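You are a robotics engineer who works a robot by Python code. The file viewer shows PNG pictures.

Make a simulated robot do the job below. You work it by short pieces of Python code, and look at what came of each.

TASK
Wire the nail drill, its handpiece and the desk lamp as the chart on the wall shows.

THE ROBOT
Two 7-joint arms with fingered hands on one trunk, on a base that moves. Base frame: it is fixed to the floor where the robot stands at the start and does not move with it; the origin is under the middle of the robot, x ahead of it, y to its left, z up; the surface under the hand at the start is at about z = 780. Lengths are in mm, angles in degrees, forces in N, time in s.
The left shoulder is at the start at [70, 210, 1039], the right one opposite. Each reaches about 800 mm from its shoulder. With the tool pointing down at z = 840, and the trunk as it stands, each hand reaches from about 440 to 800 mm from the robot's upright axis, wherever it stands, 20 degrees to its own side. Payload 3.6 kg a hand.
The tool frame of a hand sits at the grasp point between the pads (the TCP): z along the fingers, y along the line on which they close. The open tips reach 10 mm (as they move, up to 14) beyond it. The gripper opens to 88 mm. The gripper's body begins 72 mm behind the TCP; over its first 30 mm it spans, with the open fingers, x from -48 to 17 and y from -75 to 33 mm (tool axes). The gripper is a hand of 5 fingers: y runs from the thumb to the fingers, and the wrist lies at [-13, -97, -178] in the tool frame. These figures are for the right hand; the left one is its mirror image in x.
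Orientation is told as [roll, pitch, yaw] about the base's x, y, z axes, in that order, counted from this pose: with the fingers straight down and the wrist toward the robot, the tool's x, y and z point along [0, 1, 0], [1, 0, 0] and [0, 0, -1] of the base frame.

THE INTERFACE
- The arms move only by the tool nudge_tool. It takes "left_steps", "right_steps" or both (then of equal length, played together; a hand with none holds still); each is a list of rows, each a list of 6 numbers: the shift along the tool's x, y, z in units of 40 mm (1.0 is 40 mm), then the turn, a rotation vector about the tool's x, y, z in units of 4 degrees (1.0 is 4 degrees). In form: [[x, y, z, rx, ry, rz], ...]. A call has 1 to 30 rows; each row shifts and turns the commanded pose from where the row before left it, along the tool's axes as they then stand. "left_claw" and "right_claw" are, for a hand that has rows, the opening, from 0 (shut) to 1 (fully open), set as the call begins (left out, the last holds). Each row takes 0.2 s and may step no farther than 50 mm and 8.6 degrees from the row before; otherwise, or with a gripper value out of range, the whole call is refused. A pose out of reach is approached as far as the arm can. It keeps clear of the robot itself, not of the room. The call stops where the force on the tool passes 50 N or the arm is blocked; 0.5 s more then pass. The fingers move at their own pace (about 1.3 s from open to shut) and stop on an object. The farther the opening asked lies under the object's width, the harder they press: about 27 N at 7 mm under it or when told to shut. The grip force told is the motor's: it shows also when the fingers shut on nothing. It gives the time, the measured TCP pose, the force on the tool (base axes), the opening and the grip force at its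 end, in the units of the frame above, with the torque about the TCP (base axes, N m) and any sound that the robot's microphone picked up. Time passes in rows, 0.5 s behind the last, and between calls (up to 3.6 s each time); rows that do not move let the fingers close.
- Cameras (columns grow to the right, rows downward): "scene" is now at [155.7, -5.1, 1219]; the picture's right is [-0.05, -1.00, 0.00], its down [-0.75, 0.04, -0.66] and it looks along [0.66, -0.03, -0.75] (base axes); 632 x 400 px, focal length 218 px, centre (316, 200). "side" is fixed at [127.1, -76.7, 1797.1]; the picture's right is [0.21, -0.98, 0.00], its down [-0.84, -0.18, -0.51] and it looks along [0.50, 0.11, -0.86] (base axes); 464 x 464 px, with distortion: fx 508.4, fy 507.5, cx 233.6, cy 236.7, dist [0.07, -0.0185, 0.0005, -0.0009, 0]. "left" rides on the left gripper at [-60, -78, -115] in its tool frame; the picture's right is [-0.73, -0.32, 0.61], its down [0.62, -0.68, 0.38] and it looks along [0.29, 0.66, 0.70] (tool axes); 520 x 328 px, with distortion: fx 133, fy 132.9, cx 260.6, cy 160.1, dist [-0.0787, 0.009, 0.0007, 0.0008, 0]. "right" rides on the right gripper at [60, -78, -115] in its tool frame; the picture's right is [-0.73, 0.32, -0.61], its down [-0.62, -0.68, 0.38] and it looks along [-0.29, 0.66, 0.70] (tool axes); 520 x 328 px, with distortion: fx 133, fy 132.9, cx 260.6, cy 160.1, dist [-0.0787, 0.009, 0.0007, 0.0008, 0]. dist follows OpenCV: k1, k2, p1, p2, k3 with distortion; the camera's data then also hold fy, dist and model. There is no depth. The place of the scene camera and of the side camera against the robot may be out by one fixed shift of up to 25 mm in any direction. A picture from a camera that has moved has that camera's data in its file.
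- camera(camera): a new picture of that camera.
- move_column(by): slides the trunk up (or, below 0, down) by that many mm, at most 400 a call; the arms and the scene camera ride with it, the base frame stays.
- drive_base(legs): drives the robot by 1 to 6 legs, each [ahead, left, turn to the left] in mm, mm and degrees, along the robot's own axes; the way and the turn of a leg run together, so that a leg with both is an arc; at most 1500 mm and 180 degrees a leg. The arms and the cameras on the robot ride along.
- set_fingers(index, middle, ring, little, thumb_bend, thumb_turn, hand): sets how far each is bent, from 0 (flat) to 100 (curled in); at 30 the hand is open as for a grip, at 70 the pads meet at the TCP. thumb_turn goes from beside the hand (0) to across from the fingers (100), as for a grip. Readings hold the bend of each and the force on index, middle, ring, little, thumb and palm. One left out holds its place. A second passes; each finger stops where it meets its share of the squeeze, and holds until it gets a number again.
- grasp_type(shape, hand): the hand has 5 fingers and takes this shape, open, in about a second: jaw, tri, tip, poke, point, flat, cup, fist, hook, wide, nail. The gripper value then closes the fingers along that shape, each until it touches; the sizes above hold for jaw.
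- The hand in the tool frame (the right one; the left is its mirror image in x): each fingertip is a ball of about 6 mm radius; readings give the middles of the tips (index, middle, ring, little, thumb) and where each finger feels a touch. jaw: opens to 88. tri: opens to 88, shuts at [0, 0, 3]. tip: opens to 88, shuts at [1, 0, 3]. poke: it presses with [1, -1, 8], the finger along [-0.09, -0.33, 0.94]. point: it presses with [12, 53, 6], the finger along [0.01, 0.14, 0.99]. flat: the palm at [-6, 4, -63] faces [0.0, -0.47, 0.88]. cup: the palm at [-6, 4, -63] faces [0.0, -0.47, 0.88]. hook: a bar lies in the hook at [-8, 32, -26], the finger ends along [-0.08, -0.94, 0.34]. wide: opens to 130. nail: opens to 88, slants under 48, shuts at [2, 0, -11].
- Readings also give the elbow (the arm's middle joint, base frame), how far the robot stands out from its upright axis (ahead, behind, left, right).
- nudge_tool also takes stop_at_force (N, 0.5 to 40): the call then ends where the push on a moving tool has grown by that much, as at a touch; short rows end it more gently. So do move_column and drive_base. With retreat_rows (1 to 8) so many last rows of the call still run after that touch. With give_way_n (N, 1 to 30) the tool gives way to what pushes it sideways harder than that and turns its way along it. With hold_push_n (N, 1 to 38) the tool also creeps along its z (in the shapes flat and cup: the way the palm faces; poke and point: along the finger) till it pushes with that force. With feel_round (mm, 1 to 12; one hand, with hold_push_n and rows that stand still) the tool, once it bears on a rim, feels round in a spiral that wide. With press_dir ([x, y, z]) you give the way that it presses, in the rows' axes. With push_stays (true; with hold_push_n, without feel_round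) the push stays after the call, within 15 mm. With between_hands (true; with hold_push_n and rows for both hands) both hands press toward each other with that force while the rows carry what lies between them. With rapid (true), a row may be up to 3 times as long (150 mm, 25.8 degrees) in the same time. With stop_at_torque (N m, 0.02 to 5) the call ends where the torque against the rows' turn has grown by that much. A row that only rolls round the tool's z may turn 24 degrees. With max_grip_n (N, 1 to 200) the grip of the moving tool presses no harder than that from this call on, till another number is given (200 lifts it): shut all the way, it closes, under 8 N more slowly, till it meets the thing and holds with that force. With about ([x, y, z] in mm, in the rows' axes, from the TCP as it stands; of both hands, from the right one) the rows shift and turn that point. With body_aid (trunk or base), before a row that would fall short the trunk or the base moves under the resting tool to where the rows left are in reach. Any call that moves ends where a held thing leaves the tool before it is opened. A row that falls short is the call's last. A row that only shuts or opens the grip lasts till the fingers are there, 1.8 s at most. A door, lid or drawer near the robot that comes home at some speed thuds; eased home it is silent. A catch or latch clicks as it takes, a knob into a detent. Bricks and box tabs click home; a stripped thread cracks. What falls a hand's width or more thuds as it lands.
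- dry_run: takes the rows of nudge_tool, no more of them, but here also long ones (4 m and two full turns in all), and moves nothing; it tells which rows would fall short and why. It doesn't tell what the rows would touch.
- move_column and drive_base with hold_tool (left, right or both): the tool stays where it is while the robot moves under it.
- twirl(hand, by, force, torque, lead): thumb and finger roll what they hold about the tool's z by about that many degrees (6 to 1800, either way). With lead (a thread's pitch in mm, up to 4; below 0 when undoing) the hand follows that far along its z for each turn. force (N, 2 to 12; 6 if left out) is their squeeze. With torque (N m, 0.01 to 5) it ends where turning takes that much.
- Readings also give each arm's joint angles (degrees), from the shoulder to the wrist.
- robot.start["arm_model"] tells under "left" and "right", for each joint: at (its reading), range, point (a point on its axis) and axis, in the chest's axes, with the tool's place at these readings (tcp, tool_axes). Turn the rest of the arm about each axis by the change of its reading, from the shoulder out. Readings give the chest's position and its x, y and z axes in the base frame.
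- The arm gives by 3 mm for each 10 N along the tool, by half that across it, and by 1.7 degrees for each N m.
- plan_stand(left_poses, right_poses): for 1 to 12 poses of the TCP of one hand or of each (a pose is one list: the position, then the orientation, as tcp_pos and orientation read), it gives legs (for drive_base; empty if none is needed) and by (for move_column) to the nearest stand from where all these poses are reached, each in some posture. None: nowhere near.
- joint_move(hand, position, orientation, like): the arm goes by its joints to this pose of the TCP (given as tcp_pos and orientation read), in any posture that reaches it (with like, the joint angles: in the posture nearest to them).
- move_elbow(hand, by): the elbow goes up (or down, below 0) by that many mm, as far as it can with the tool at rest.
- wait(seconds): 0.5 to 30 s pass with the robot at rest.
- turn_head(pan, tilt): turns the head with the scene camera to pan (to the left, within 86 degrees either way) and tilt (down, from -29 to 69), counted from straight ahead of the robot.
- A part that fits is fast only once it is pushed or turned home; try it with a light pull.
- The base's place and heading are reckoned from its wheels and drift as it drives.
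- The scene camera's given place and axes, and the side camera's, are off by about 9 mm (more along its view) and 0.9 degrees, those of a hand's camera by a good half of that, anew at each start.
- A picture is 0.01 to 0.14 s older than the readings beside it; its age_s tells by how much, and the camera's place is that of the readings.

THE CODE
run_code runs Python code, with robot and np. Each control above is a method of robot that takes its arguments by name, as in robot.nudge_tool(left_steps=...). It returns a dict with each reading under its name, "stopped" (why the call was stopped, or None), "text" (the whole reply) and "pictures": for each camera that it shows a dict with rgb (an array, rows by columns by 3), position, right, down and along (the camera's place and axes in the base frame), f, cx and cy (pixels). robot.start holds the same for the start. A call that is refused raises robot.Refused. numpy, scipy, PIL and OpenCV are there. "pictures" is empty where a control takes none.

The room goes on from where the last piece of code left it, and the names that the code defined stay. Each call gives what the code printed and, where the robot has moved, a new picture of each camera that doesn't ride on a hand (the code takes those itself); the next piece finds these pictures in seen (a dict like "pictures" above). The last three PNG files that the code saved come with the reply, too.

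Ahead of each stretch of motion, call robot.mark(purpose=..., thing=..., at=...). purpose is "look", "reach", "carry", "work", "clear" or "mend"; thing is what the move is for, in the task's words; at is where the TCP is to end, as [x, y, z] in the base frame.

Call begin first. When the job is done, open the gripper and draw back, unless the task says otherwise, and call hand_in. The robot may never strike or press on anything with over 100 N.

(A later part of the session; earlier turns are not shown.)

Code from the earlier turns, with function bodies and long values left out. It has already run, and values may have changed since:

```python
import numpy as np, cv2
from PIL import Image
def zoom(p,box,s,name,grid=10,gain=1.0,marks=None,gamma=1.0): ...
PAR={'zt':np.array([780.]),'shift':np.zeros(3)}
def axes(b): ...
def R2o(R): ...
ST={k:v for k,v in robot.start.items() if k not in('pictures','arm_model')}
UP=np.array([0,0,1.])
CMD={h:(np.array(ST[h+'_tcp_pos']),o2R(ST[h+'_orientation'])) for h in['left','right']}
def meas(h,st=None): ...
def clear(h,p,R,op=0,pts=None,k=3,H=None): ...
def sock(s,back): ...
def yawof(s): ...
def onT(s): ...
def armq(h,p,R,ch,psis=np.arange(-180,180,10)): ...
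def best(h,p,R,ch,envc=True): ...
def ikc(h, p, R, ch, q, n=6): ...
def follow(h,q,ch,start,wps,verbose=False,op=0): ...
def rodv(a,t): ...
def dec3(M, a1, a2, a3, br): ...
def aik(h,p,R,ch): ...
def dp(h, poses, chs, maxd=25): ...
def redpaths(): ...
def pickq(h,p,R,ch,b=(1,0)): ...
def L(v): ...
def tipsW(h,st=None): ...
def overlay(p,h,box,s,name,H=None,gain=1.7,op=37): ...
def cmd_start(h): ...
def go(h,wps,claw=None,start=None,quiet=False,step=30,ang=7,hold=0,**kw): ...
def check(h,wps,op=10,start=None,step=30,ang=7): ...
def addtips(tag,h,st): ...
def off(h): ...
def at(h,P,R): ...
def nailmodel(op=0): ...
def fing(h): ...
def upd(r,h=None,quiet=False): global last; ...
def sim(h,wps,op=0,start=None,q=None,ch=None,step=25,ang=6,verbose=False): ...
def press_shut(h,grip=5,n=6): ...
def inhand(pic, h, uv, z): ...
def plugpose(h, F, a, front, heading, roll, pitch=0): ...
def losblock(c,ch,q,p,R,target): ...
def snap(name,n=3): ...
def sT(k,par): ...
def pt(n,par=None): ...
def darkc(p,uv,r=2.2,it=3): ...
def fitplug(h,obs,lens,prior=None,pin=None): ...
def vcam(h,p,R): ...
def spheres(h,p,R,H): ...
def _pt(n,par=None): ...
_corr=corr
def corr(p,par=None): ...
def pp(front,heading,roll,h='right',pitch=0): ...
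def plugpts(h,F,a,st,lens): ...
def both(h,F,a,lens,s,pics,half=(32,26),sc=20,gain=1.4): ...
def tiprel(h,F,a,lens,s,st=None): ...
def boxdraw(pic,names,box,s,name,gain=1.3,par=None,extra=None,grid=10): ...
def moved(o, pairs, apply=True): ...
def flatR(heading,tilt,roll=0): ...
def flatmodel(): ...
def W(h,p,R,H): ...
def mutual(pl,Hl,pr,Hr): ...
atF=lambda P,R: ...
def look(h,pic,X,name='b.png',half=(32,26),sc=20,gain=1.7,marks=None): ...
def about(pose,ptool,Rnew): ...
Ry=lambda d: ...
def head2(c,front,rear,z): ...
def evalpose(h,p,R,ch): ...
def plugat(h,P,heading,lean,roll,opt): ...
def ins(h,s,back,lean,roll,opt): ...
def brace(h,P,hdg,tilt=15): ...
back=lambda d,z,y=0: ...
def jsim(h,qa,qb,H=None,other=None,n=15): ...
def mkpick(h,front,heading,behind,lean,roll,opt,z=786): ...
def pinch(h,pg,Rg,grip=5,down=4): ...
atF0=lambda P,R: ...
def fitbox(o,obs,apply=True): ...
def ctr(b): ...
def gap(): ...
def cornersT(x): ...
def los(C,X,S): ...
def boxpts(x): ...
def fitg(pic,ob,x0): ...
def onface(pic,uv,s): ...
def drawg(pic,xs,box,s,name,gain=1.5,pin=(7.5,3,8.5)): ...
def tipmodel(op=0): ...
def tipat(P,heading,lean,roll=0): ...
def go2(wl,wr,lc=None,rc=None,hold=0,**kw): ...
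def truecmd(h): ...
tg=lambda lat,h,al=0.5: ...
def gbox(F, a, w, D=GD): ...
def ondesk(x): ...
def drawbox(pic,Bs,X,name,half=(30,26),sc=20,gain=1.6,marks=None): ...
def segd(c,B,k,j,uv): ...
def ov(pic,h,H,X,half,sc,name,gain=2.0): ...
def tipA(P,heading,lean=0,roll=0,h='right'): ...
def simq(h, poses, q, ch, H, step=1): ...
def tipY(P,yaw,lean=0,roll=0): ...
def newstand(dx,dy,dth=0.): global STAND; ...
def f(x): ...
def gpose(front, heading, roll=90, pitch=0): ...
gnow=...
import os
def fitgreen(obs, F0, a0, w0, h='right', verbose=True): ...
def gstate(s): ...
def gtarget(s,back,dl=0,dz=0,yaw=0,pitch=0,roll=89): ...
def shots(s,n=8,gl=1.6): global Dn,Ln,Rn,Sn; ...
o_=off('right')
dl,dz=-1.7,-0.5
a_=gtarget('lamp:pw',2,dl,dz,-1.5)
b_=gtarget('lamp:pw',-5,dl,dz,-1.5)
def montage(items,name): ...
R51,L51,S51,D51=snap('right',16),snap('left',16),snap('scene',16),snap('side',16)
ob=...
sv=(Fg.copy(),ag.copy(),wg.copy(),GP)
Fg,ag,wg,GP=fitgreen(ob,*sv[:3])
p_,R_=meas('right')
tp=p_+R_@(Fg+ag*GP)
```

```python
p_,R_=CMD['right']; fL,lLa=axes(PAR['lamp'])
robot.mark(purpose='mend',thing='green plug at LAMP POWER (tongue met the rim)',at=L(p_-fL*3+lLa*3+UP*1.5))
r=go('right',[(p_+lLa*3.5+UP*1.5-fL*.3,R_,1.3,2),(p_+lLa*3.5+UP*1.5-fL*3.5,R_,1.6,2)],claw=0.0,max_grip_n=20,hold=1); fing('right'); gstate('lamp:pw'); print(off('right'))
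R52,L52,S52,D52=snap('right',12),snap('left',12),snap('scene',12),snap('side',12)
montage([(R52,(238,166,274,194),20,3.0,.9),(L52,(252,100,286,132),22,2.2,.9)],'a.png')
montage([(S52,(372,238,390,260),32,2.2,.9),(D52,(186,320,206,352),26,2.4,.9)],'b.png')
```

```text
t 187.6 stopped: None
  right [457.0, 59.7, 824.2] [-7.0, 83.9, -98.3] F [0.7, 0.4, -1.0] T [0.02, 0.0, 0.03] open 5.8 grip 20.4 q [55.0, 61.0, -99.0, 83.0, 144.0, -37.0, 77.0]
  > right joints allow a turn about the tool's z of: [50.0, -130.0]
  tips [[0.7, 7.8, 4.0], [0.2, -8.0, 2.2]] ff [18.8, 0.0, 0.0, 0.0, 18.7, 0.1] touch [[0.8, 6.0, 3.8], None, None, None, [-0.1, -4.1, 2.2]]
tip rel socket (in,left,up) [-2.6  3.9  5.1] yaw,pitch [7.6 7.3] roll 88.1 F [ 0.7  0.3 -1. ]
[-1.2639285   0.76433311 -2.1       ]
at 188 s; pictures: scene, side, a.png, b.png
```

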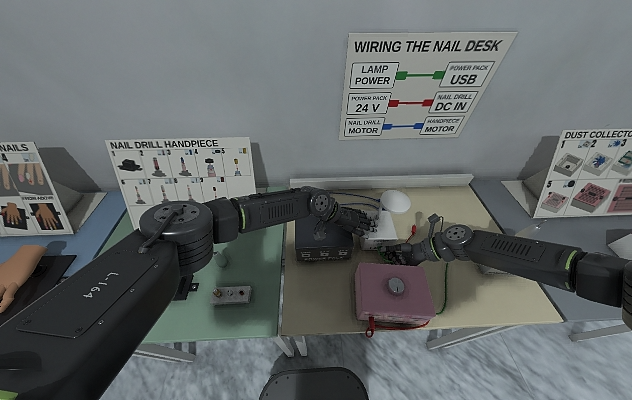

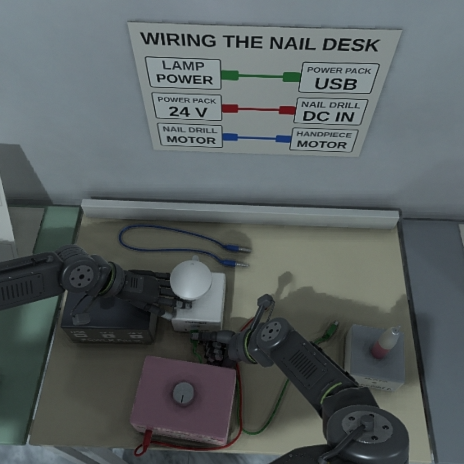

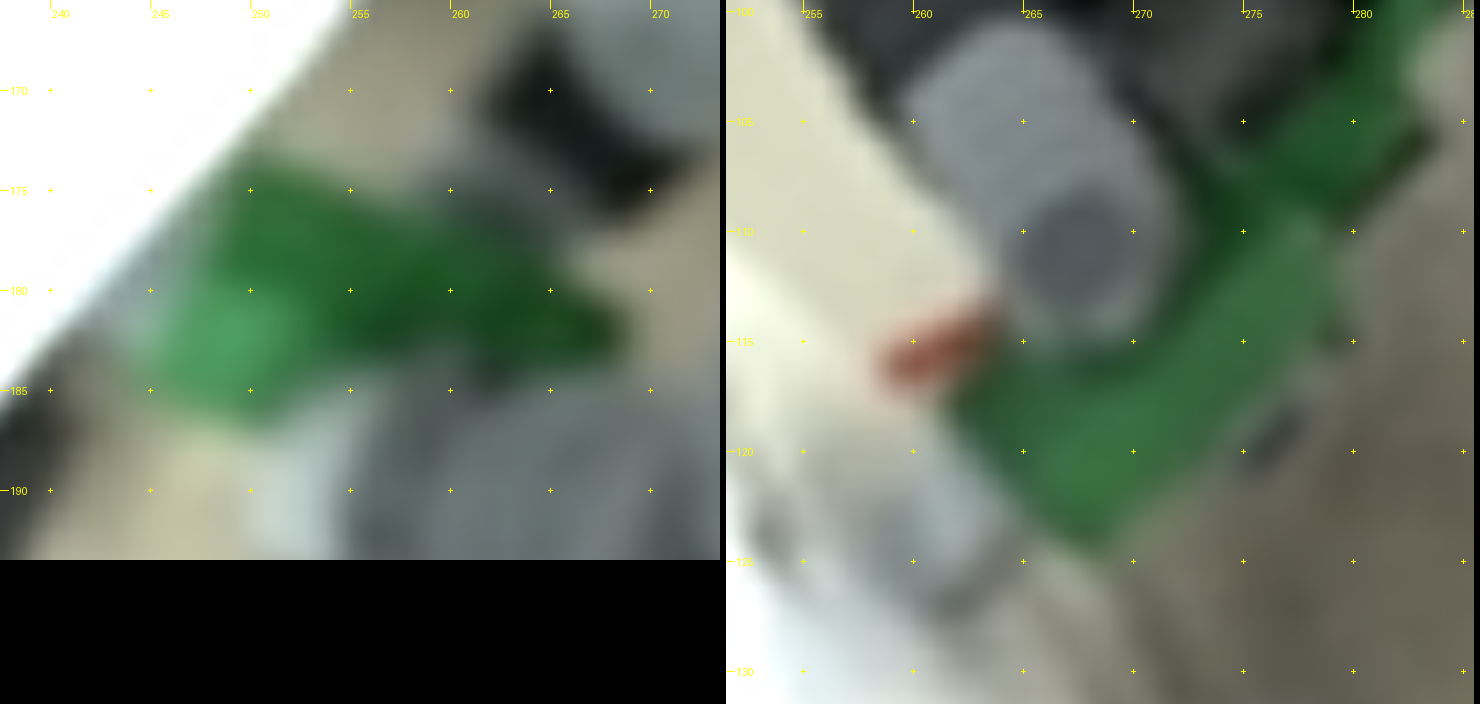

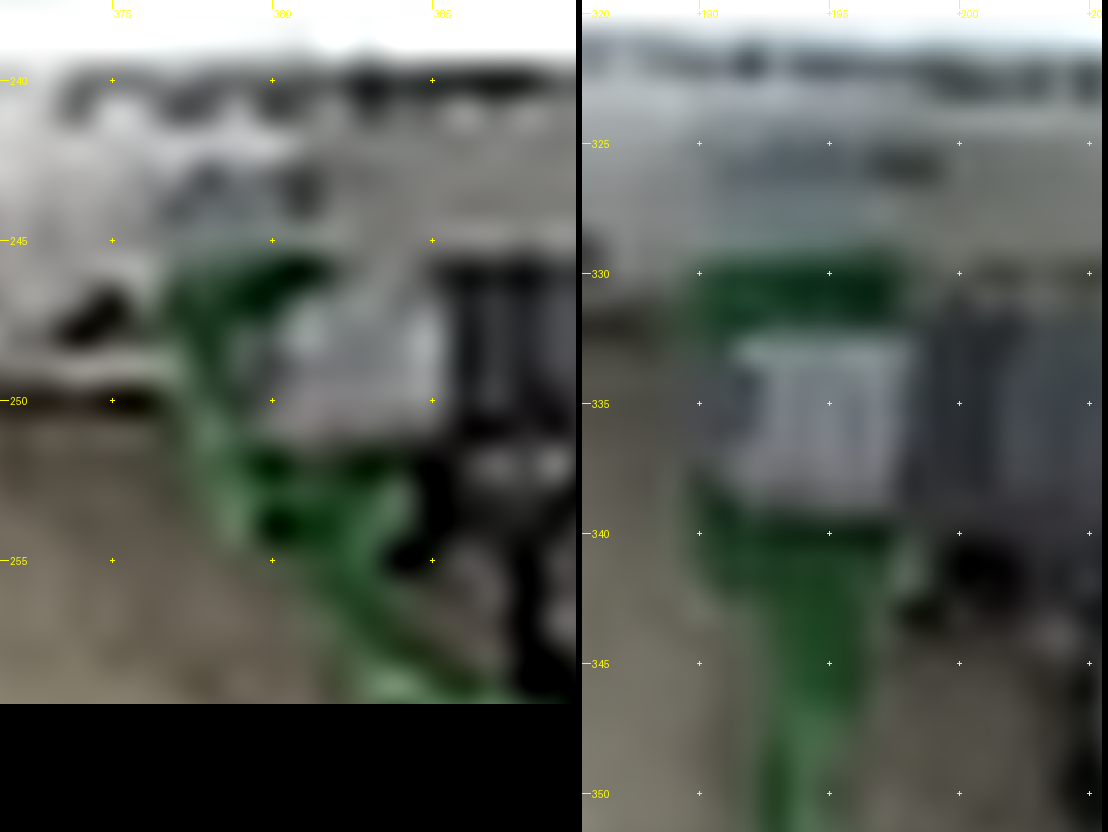

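```python
import inspect
print(type(sv),len(sv))
obs=[(R52,{'tFR':np.array([249.5,172.5]),'bFL':np.array([244,185,0.7]),'tBR':np.array([269,181,0.8])},[('tFR','tBR',(255,174.8)),('bFL','bBL',(250,187.3))],1.5),
     (L52,{'tFL':np.array([261.3,118]),'bFR':np.array([268.3,125.3]),'tip':np.array([259.8,125.5,0.7]),'rel':np.array([281,103.7,0.8])},[('bFR','bBR',(272,121.3)),('bFR','bBR',(278,115.5))],1.5)]
Fold,aold,wold=Fg.copy(),ag.copy(),wg.copy()
Fn,an,wn,GPn=fitgreen(obs,Fg,ag,wg)
Fg,ag,wg=Fn,an,wn
gstate('lamp:pw')
Rn,Ln,Sn,Dn=R52,L52,S52,D52
p,R=meas('right'); tp=p+R@(Fg+ag*GP); Xc=p+R@Fg; s='lamp:pw'
drawbox(Rn,[gnow()],Xc,'a.png',gain=2.0,half=(24,18),sc=22,marks=[tp,pt(s)]); drawbox(Ln,[gnow()],Xc,'b.png',half=(20,20),sc=26,gain=1.6,marks=[tp,pt(s)]); ims=[]
for pic,half,sc in((Sn,(12,11),26),(Dn,(16,14),20)):
    drawbox(pic,[gnow()],Xc,'t.png',half=half,sc=sc,gain=1.6,marks=[tp,pt(s)]); ims.append(Image.open('t.png').copy())
im=Image.new('RGB',(1275,575)); im.paste(ims[0],(0,0)); im.paste(ims[1],(632,0)); im.save('c.png'); os.remove('t.png')
```

```text
<class 'tuple'> 4
dF [0.4 0.9 0.3] rot [ 0.8 -0.9  3.5] +- [1.2 1.3 1.4 3.3 1.7 1.6] pin 9.2 shifts [ 0.4 -0.2  0.4  1.3] maxres 0.9
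tip rel socket (in,left,up) [-2.2  4.1  3.7] yaw,pitch [7.9 4.1] roll 89.5 F [ 0.7  0.3 -1. ]
at 188 s; pictures: a.png, b.png, c.png
```

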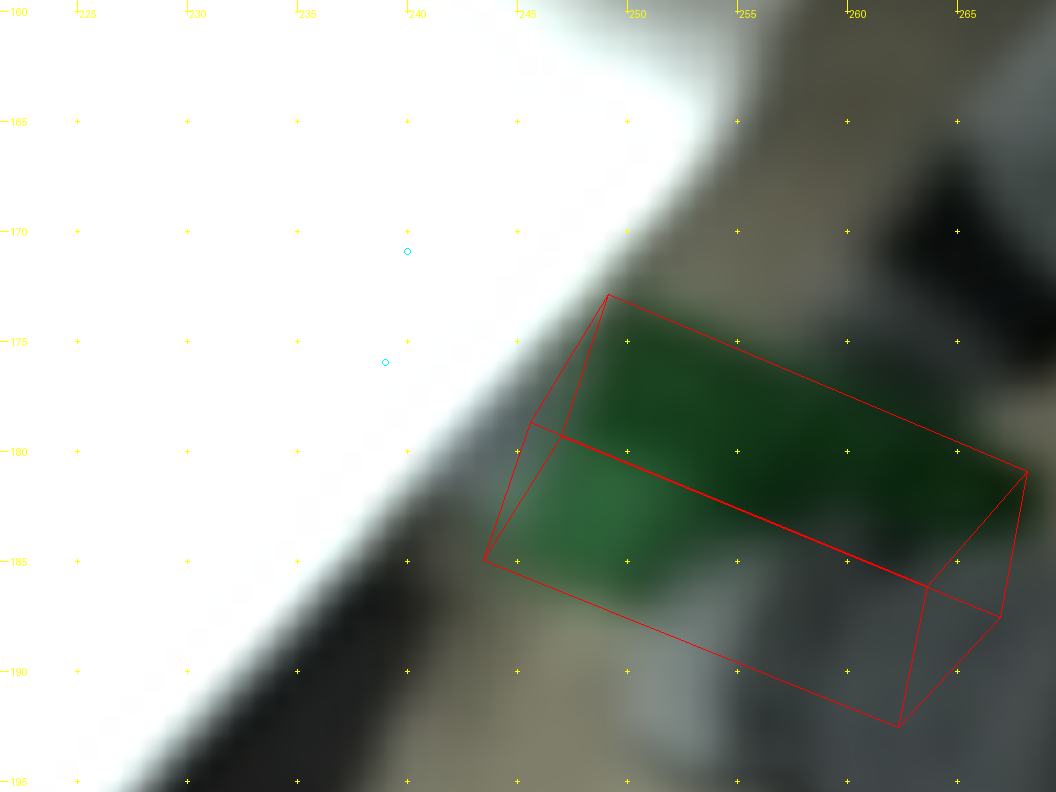

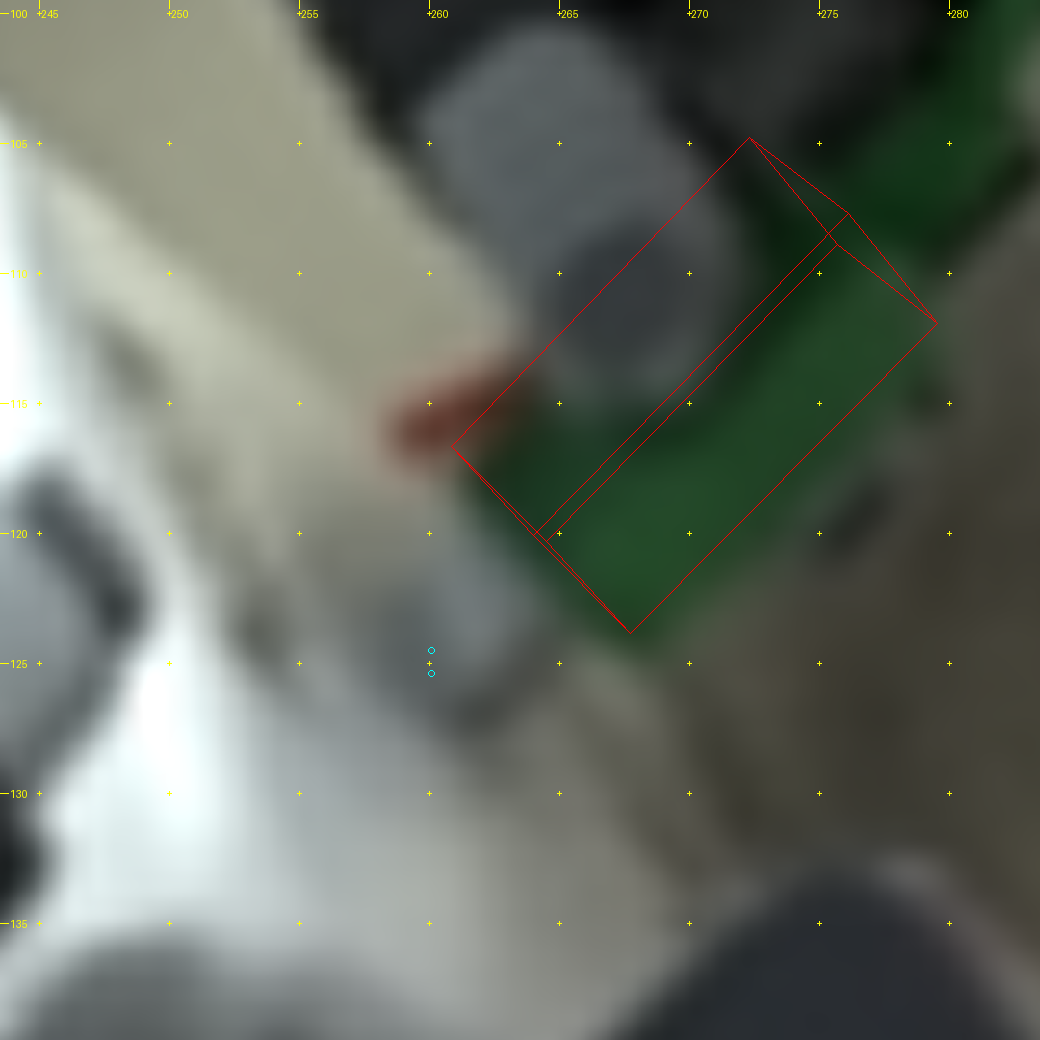

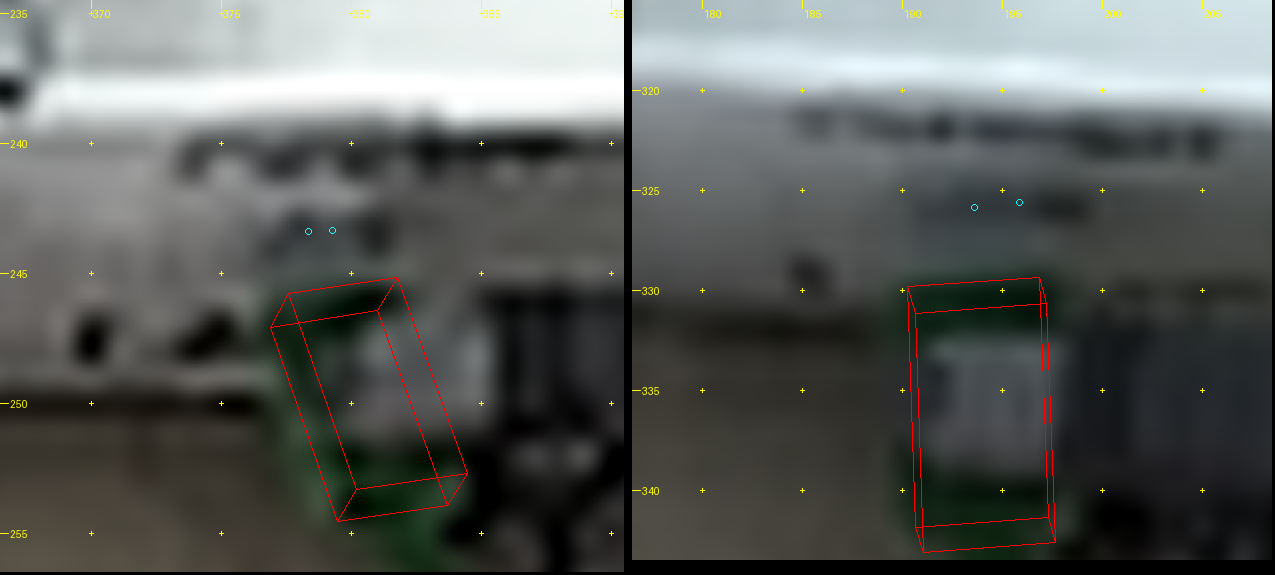

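```python
print(PAR)
montage([(R52,(130,60,390,260),3,1.3,0.8),(L52,(160,30,400,230),3,1.2,0.8),(S52,(280,180,480,340),4,1.3,0.8),(D52,(130,280,330,440),4,1.3,0.8)],'a.png')
```

```text
{'zt': array([780.21627932]), 'shift': array([ 8.3794013 , -4.58043679, -0.7337898 ]), 'cam_scene': array([-2.57010754, -0.68538935,  1.53171971, -0.80967515,  0.45464144,  0.05181399]), 'cam_side': array([ 3.44894536,  0.33251066, -0.08245863,  0.013077  ,  0.20191996,  0.04405818]), 'cam_left': array([ 5.86510225, -0.42898276,  0.05272017,  0.1080638 ,  0.3261252 ,  0.59509801]), 'cam_right': array([ 0.14034619,  0.10425781, -3.1463652 , -0.1714869 ,  0.14640898,  0.13855227]), 'pack': array([429.14172874, 230.41521455,  10.63828108, 165.7404146 , 115.36030716,  82.30506675]), 'lamp': array([484.52006664,  65.5564835 ,   8.20986461,  97.82522676, 107.40840875,  66.16809088]), 'drill': array([279.30232025,  44.83935822,   3.11251207, 167.30565636, 116.37843402,  86.86431787]), 'hp': array([ 447.29426619, -291.15557242,    3.21887808,   97.23942643,   98.14039637,   65.82898385]), 'pack:usb': array([55.56012093, 40.13492425]), 'pack:12': array([ 0.57414234, 40.01597367]), 'pack:24': array([-54.50032226,  40.12417818]), 'lamp:pw': array([ 0.31386931, 40.78857116]), 'drill:dc': array([54.90236087, 40.45172758]), 'drill:ped': array([ 0.45902666, 40.61084374]), 'drill:mot': array([-55.1841272 ,  40.52410504]), 'hp:mot': array([ 0.06921372, 40.30663785]), 'r1': array([516.23407843, -20.2282453 , 784.89744752]), 'r2': array([511.10248556, -59.08818951, 785.47440479]), 'b1': array([649.58587189,  32.92115203, 786.72498541]), 'b2': array([688.82222317,  34.02975146, 786.39324181]), 'g1': array([ 595.4154528 , -258.88872848,  788.20139988]), 'g2': array([ 631.31299992, -279.43593994,  787.38822313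]), 'tipoff': array([0.8423339 , 0.72162376]), 'stand0': array([ 3.48742384,  2.05310976, -0.02691629]), 'sockoff': array([2.18501828]), 'n_R3': array([-0.42886267, -0.80768845,  0.15127448]), 'n_R4': array([0.3297934 , 0.09981419, 0.19712197]), 'n_R12': array([-0.65990309, -0.23193849, -0.04360397]), 'n_L21': array([ 0.05000619,  0.04300557, -0.24143301]), 'n_R20': array([0.1530397 , 0.2966551 , 0.17995382]), 'stand1': array([4., 2., 0.])}
at 188 s; pictures: none, as the robot has not moved
```

```python
Ht=tipmodel(6)
s='lamp:pw'
p,R=meas('right'); print('now',clear('right',p,R,H=Ht,k=4))
for yaw,pitch in ((7.9,4.1),(4,2),(2,1),(0,0),(-2,0)):
    for back in (2,-9):
        p,R=gtarget(s,back,yaw=yaw,pitch=pitch); print(yaw,pitch,back,p.round(1),R2o(R).round(1),clear('right',p,R,H=Ht,k=4))
print(Fg.round(1),ag.round(3),wg.round(3)); print([np.round(v,3) for v in sv])
print(np.round(ST['right_fingertips'],1)); print({k:v for k,v in ST.items() if 'finger' in k and 'right' in k})
montage([(R52,(130,60,390,260),3,1.3,0.8),(L52,(160,30,400,230),3,1.2,0.8)],'a.png')
montage([(S52,(280,180,480,340),4,1.3,0.8),(D52,(130,280,330,440),4,1.3,0.8)],'b.png')
```

```text
now [(11, 'drill', 'palm'), (15, 'lamp', 'index'), (73, 'knob', 'little'), (80, 'pack', 'thumb')]
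7.9 4.1 2 [457.7  55.7 820.5] [ -7.1  83.9 -98.5] [(11, 'drill', 'palm'), (15, 'lamp', 'index'), (77, 'knob', 'little'), (84, 'pack', 'thumb')]
7.9 4.1 -9 [468.6  57.2 820.5] [ -7.1  83.9 -98.5] [(4, 'lamp', 'index'), (22, 'drill', 'palm'), (79, 'stem', 'thumb'), (84, 'pack', 'thumb')]
4 2 2 [457.1  57.2 821.4] [ -22.5   82.8 -117.7] [(6, 'drill', 'palm'), (17, 'lamp', 'index'), (72, 'knob', 'little'), (82, 'pack', 'thumb')]
4 2 -9 [468.   58.8 821.4] [ -22.5   82.8 -117.7] [(6, 'lamp', 'index'), (17, 'drill', 'palm'), (79, 'stem', 'thumb'), (81, 'knob', 'little')]
2 1 2 [456.9  58.1 821.8] [ -28.1   82.1 -125.2] [(4, 'drill', 'palm'), (17, 'lamp', 'index'), (70, 'knob', 'little'), (81, 'pack', 'thumb')]
2 1 -9 [467.8  59.6 821.8] [ -28.1   82.1 -125.2] [(6, 'lamp', 'index'), (15, 'drill', 'palm'), (79, 'knob', 'little'), (79, 'stem', 'thumb')]
0 0 2 [456.7  58.9 822.2] [ -32.8   81.4 -131.9] [(1, 'drill', 'palm'), (18, 'lamp', 'index'), (68, 'knob', 'little'), (81, 'pack', 'thumb')]
0 0 -9 [467.5  60.4 822.2] [ -32.8   81.4 -131.9] [(7, 'lamp', 'index'), (12, 'drill', 'palm'), (77, 'knob', 'palm'), (78, 'stem', 'thumb')]
-2 0 2 [456.5  59.7 822.2] [ -32.8   81.4 -133.9] [(-2, 'drill', 'palm'), (18, 'lamp', 'index'), (66, 'knob', 'little'), (80, 'pack', 'thumb')]
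-2 0 -9 [467.3  61.3 822.2] [ -32.8   81.4 -133.9] [(7, 'lamp', 'index'), (9, 'drill', 'palm'), (74, 'knob', 'palm'), (78, 'stem', 'thumb')]
[13.8 -0.8  7.4] [ 0.95  -0.115  0.289] [-0.086 -0.99  -0.109]
[array([15.103,  0.657,  6.057]), array([ 0.99 , -0.019,  0.139]), array([-0.006, -0.996, -0.089]), np.float64(9.153)]
[[  0.7   7.8   4. ]
 [ -7.3  -2.  -48.8]
 [-21.1  -3.5 -55.2]
 [-31.5  -4.8 -58.9]
 [  0.2  -8.    2.2]]
{'right_finger forces': [18.8, 0.0, 0.0, 0.0, 18.7, 0.1], 'right_fingertips': [[0.7, 7.8, 4.0], [-7.3, -2.0, -48.8], [-21.1, -3.5, -55.2], [-31.5, -4.8, -58.9], [0.2, -8.0, 2.2]]}
at 188 s; pictures: a.png, b.png
```

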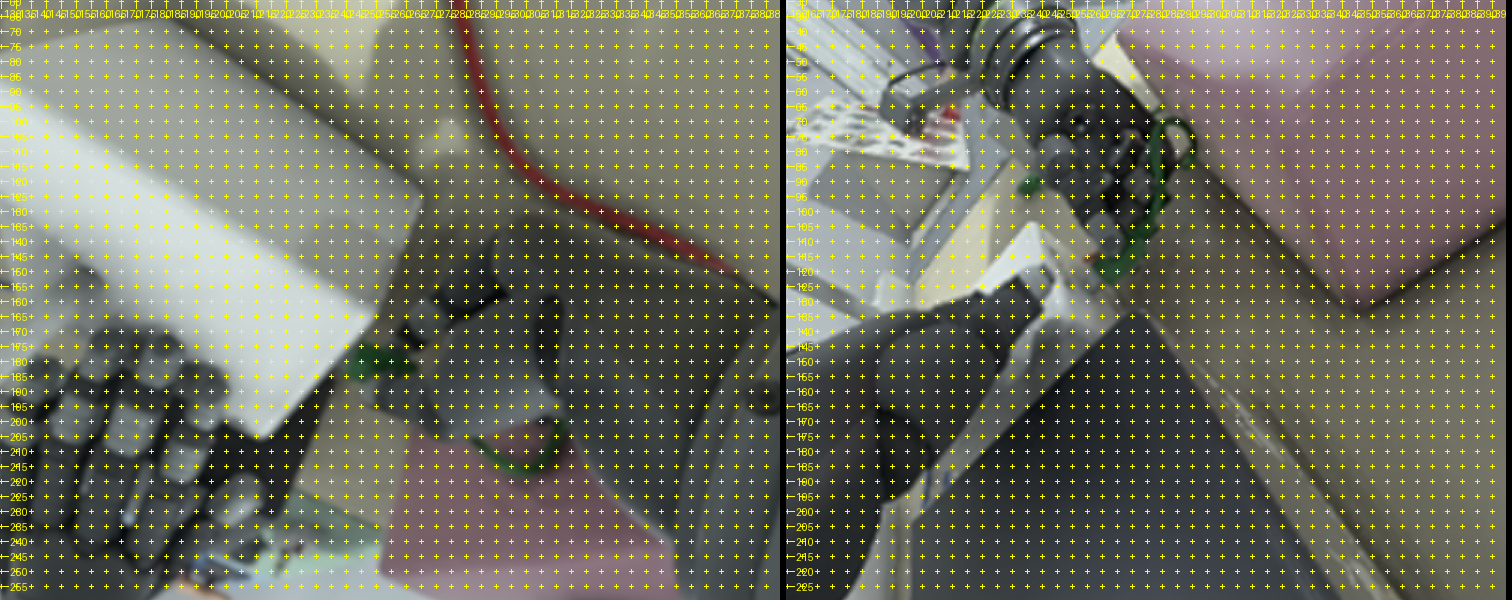

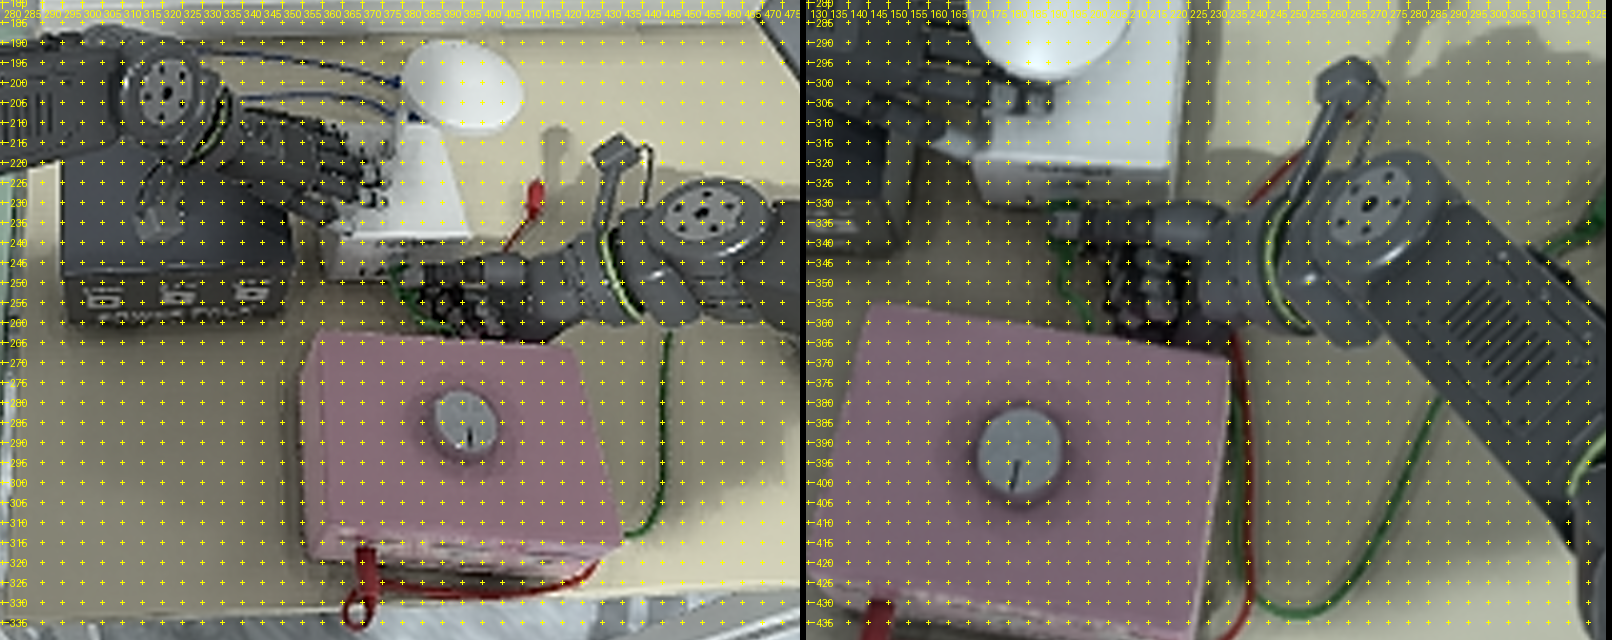

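```python
def tocmd(h,p,R):
    pm,Rm=meas(h); pc,Rc=CMD[h]; return p+(pc-pm),(Rc@Rm.T)@R
s='lamp:pw'
p,R=gtarget(s,1.2,dl=-0.5,dz=-0.4,yaw=2.5,pitch=0.5,roll=89.5)
robot.mark(purpose='carry',thing='green plug to the lamp POWER socket',at=p.round(1).tolist())
pc,Rc=tocmd('right',p,R)
r=go('right',[(pc,Rc,3,2.5)],hold=1,stop_at_force=4)
gstate(s); shots(s)
```

```text
t 188.7 stopped: None
  right [456.1, 58.5, 821.4] [-32.5, 82.0, -128.9] F [0.7, 0.3, 1.1] T [-0.02, 0.02, 0.04] open 5.8 grip 19.6 q [53.0, 62.0, -97.0, 84.0, 142.0, -35.0, 84.0]
  > right joints allow a turn about the tool's z of: [50.0, -140.0]
tip rel socket (in,left,up) [-2.8  0.8 -0.6] yaw,pitch [2.6 0.5] roll 89.4 F [0.7 0.2 1.1]
Traceback (most recent call last):
  File "code128", line 11, in shots
    drawbox(Rn,[gnow()],Xc,'a.png',gain=2.0,half=(24,18),sc=22,marks=[tp,pt(s)]); drawbox(Ln,[gnow()],Xc,'b.png',half=(20,20),sc=26,gain=gl,marks=[tp,pt(s)]); ims=[]
    ~~~~~~~^^^^^^^^^^^^^^^^^^^^^^^^^^^^^^^^^^^^^^^^^^^^^^^^^^^^^^^^^^^^^^^^^^^^^
  File "code115", line 9, in drawbox
    c=corr(pic); u=proj(c,[X])[0].astype(int); box=np.array((u[0]-half[0],u[1]-half[1],u[0]+half[0],u[1]+half[1])); im=zoom(pic,tuple(box),sc,None,grid=5,gain=gain,marks=None if marks is None else proj(c,marks)); d=ImageDraw.Draw(im)
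  File "code63", line 20, in corr
    par=PAR if par is None else par; q=_corr(p,par)
                                       ~~~~~^^^^^^^
  File "code52", line 14, in corr
    c=par['cam_'+p['name']]; R=Rc(p); q=dict(p); pos=p['position']+R@c[:3]
                               ~~^^^
TypeError: 'numpy.ndarray' object is not callable
at 189 s; pictures: scene, side
```

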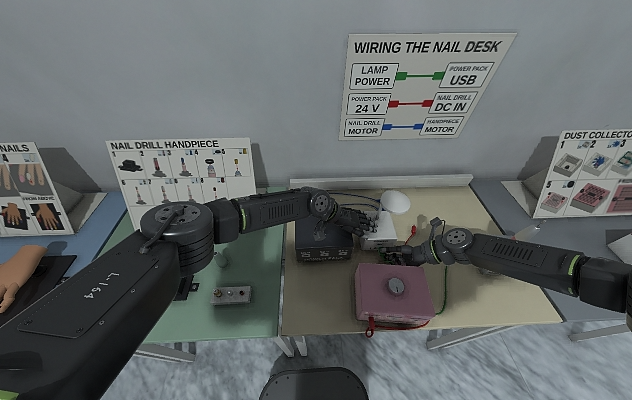

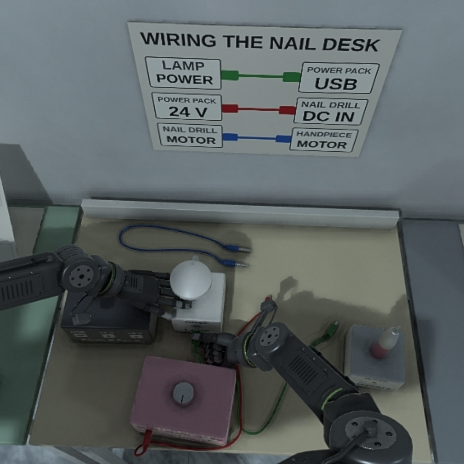

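```python
import linecache
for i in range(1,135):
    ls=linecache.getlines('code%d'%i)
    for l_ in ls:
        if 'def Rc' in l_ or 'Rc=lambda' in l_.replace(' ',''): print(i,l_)
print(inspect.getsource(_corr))
```

```text
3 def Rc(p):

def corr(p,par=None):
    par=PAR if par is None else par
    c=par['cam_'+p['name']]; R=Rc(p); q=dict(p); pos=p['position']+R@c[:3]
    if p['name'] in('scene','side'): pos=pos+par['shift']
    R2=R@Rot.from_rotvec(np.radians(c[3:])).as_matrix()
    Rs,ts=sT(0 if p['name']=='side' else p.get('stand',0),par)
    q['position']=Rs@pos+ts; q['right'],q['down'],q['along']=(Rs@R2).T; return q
at 189 s; pictures: none, as the robot has not moved
```

```python
ls=linecache.getlines('code3'); i=[k for k,l_ in enumerate(ls) if 'def Rc' in l_][0]; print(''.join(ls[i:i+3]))
exec(''.join(ls[i:i+2]))
shots('lamp:pw'); R53,L53,S53,D53=Rn,Ln,Sn,Dn
```

```text
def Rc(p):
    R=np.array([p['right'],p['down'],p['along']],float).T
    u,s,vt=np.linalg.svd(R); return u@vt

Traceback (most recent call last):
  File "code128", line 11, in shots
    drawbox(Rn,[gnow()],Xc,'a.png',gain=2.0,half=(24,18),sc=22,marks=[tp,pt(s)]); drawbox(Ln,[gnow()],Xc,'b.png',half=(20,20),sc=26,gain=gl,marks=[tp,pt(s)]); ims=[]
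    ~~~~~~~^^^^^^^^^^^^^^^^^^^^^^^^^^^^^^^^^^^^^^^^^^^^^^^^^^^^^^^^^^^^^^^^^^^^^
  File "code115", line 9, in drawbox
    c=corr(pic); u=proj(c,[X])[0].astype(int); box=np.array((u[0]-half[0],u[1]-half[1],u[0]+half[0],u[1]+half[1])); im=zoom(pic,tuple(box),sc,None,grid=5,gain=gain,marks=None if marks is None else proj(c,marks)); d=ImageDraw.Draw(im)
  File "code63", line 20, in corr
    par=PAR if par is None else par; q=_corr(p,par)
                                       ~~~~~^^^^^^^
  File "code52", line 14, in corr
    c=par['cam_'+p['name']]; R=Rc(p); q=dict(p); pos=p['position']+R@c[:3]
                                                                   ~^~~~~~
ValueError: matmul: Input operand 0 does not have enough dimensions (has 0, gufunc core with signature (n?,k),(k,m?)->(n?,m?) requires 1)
at 189 s; pictures: none, as the robot has not moved
```

```python
exec(''.join(ls[i:i+3]))
shots('lamp:pw'); R53,L53,S53,D53=Rn,Ln,Sn,Dn
```

```text
at 189 s; pictures: a.png, b.png, c.png
```

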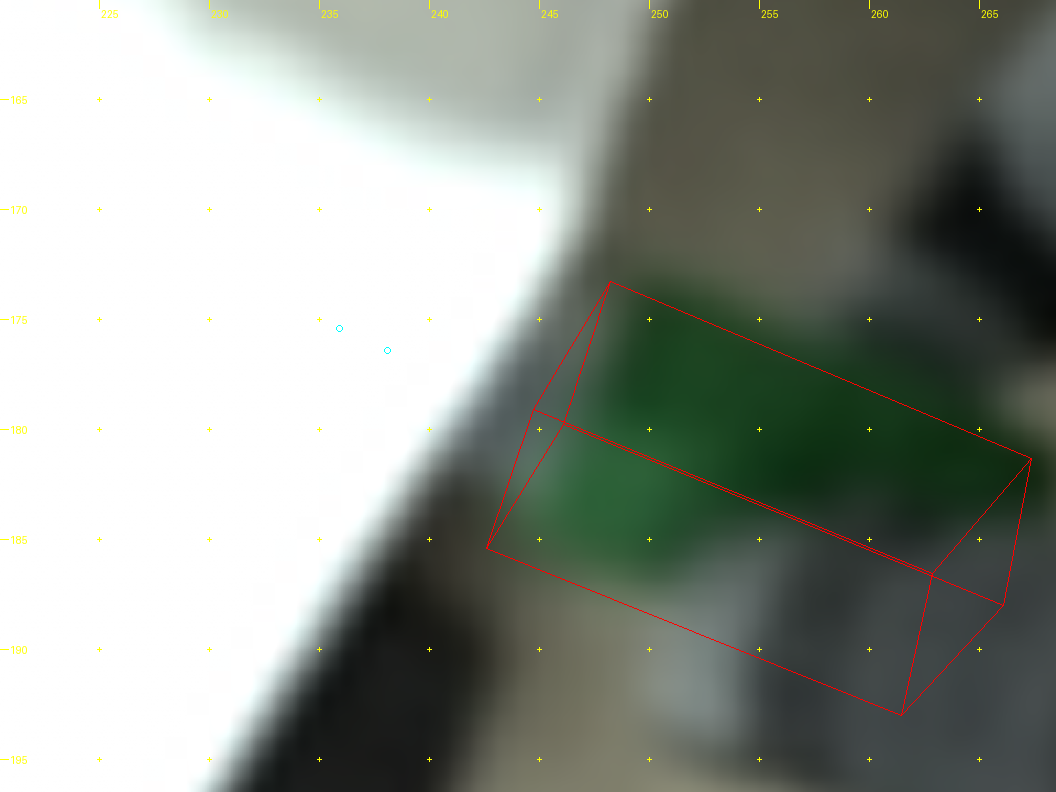

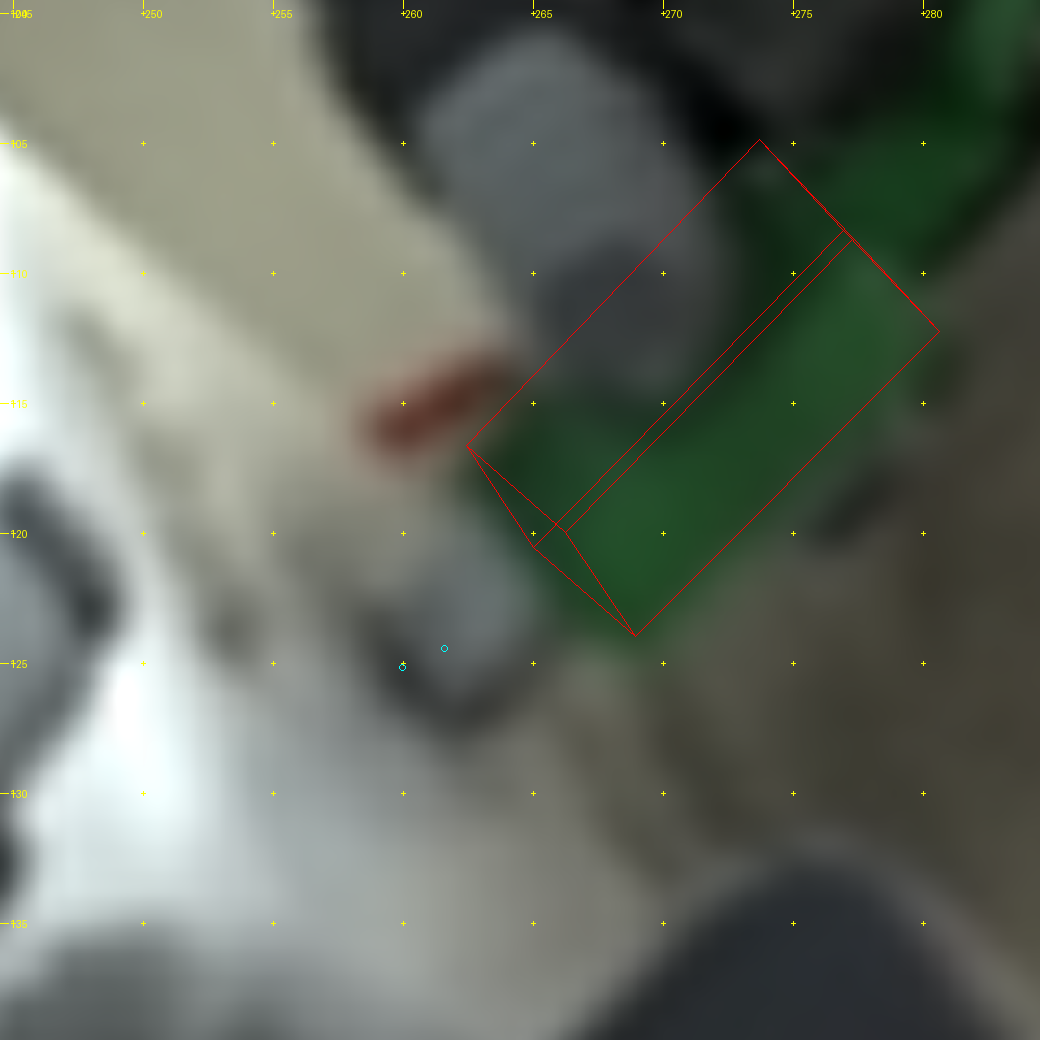

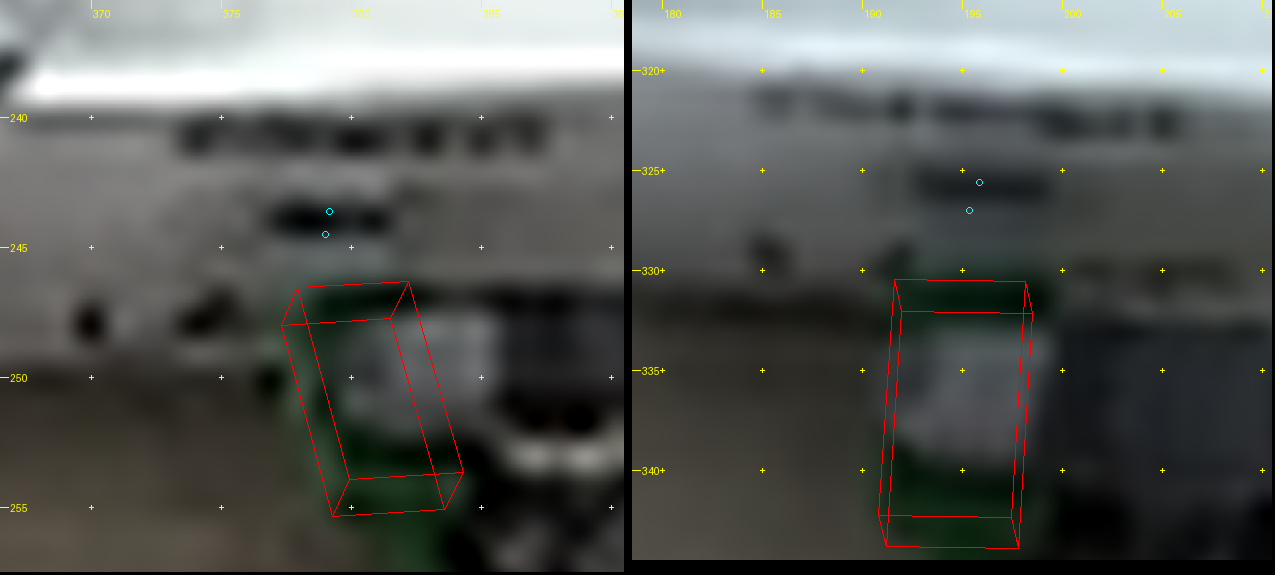

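```python
s='lamp:pw'
p1,R1_=gtarget(s,1.0,dl=-0.3,dz=-0.5,yaw=1.5,pitch=0.3,roll=89.5)
p2,R2_=gtarget(s,-5.0,dl=-0.3,dz=-0.5,yaw=0.5,pitch=0.0,roll=89.5)
robot.mark(purpose='work',thing='green plug into the lamp POWER socket',at=p2.round(1).tolist())
a1=tocmd('right',p1,R1_); a2=tocmd('right',p2,R2_)
r=go('right',[(a1[0],a1[1],1.2,2),(a2[0],a2[1],1.2,2)],stop_at_force=3.5)
gstate(s); shots(s); R54,L54,S54,D54=Rn,Ln,Sn,Dn
```

```text
t 190.6 stopped: stopped in row 7 (right hand): the force on the tool changed by as much as was asked; the commanded pose now lies on the row's line, as far along as the tool got
  right [458.9, 58.6, 820.6] [-32.5, 82.1, -130.7] F [-2.0, -0.1, 1.6] T [0.01, -0.01, 0.03] open 5.7 grip 19.7 q [53.0, 62.0, -97.0, 85.0, 142.0, -33.0, 85.0]
  > right joints allow a turn about the tool's z of: [50.0, -140.0]
  > stopped in row 7 (right hand): the force on the tool changed by as much as was asked; the commanded pose now lies on the row's line, as far along as the tool got
tip rel socket (in,left,up) [ 0.1 -0.2 -1.4] yaw,pitch [0.8 0.6] roll 89.4 F [-2.   0.2  1.6]
at 191 s; pictures: scene, side, a.png, b.png, c.png
```

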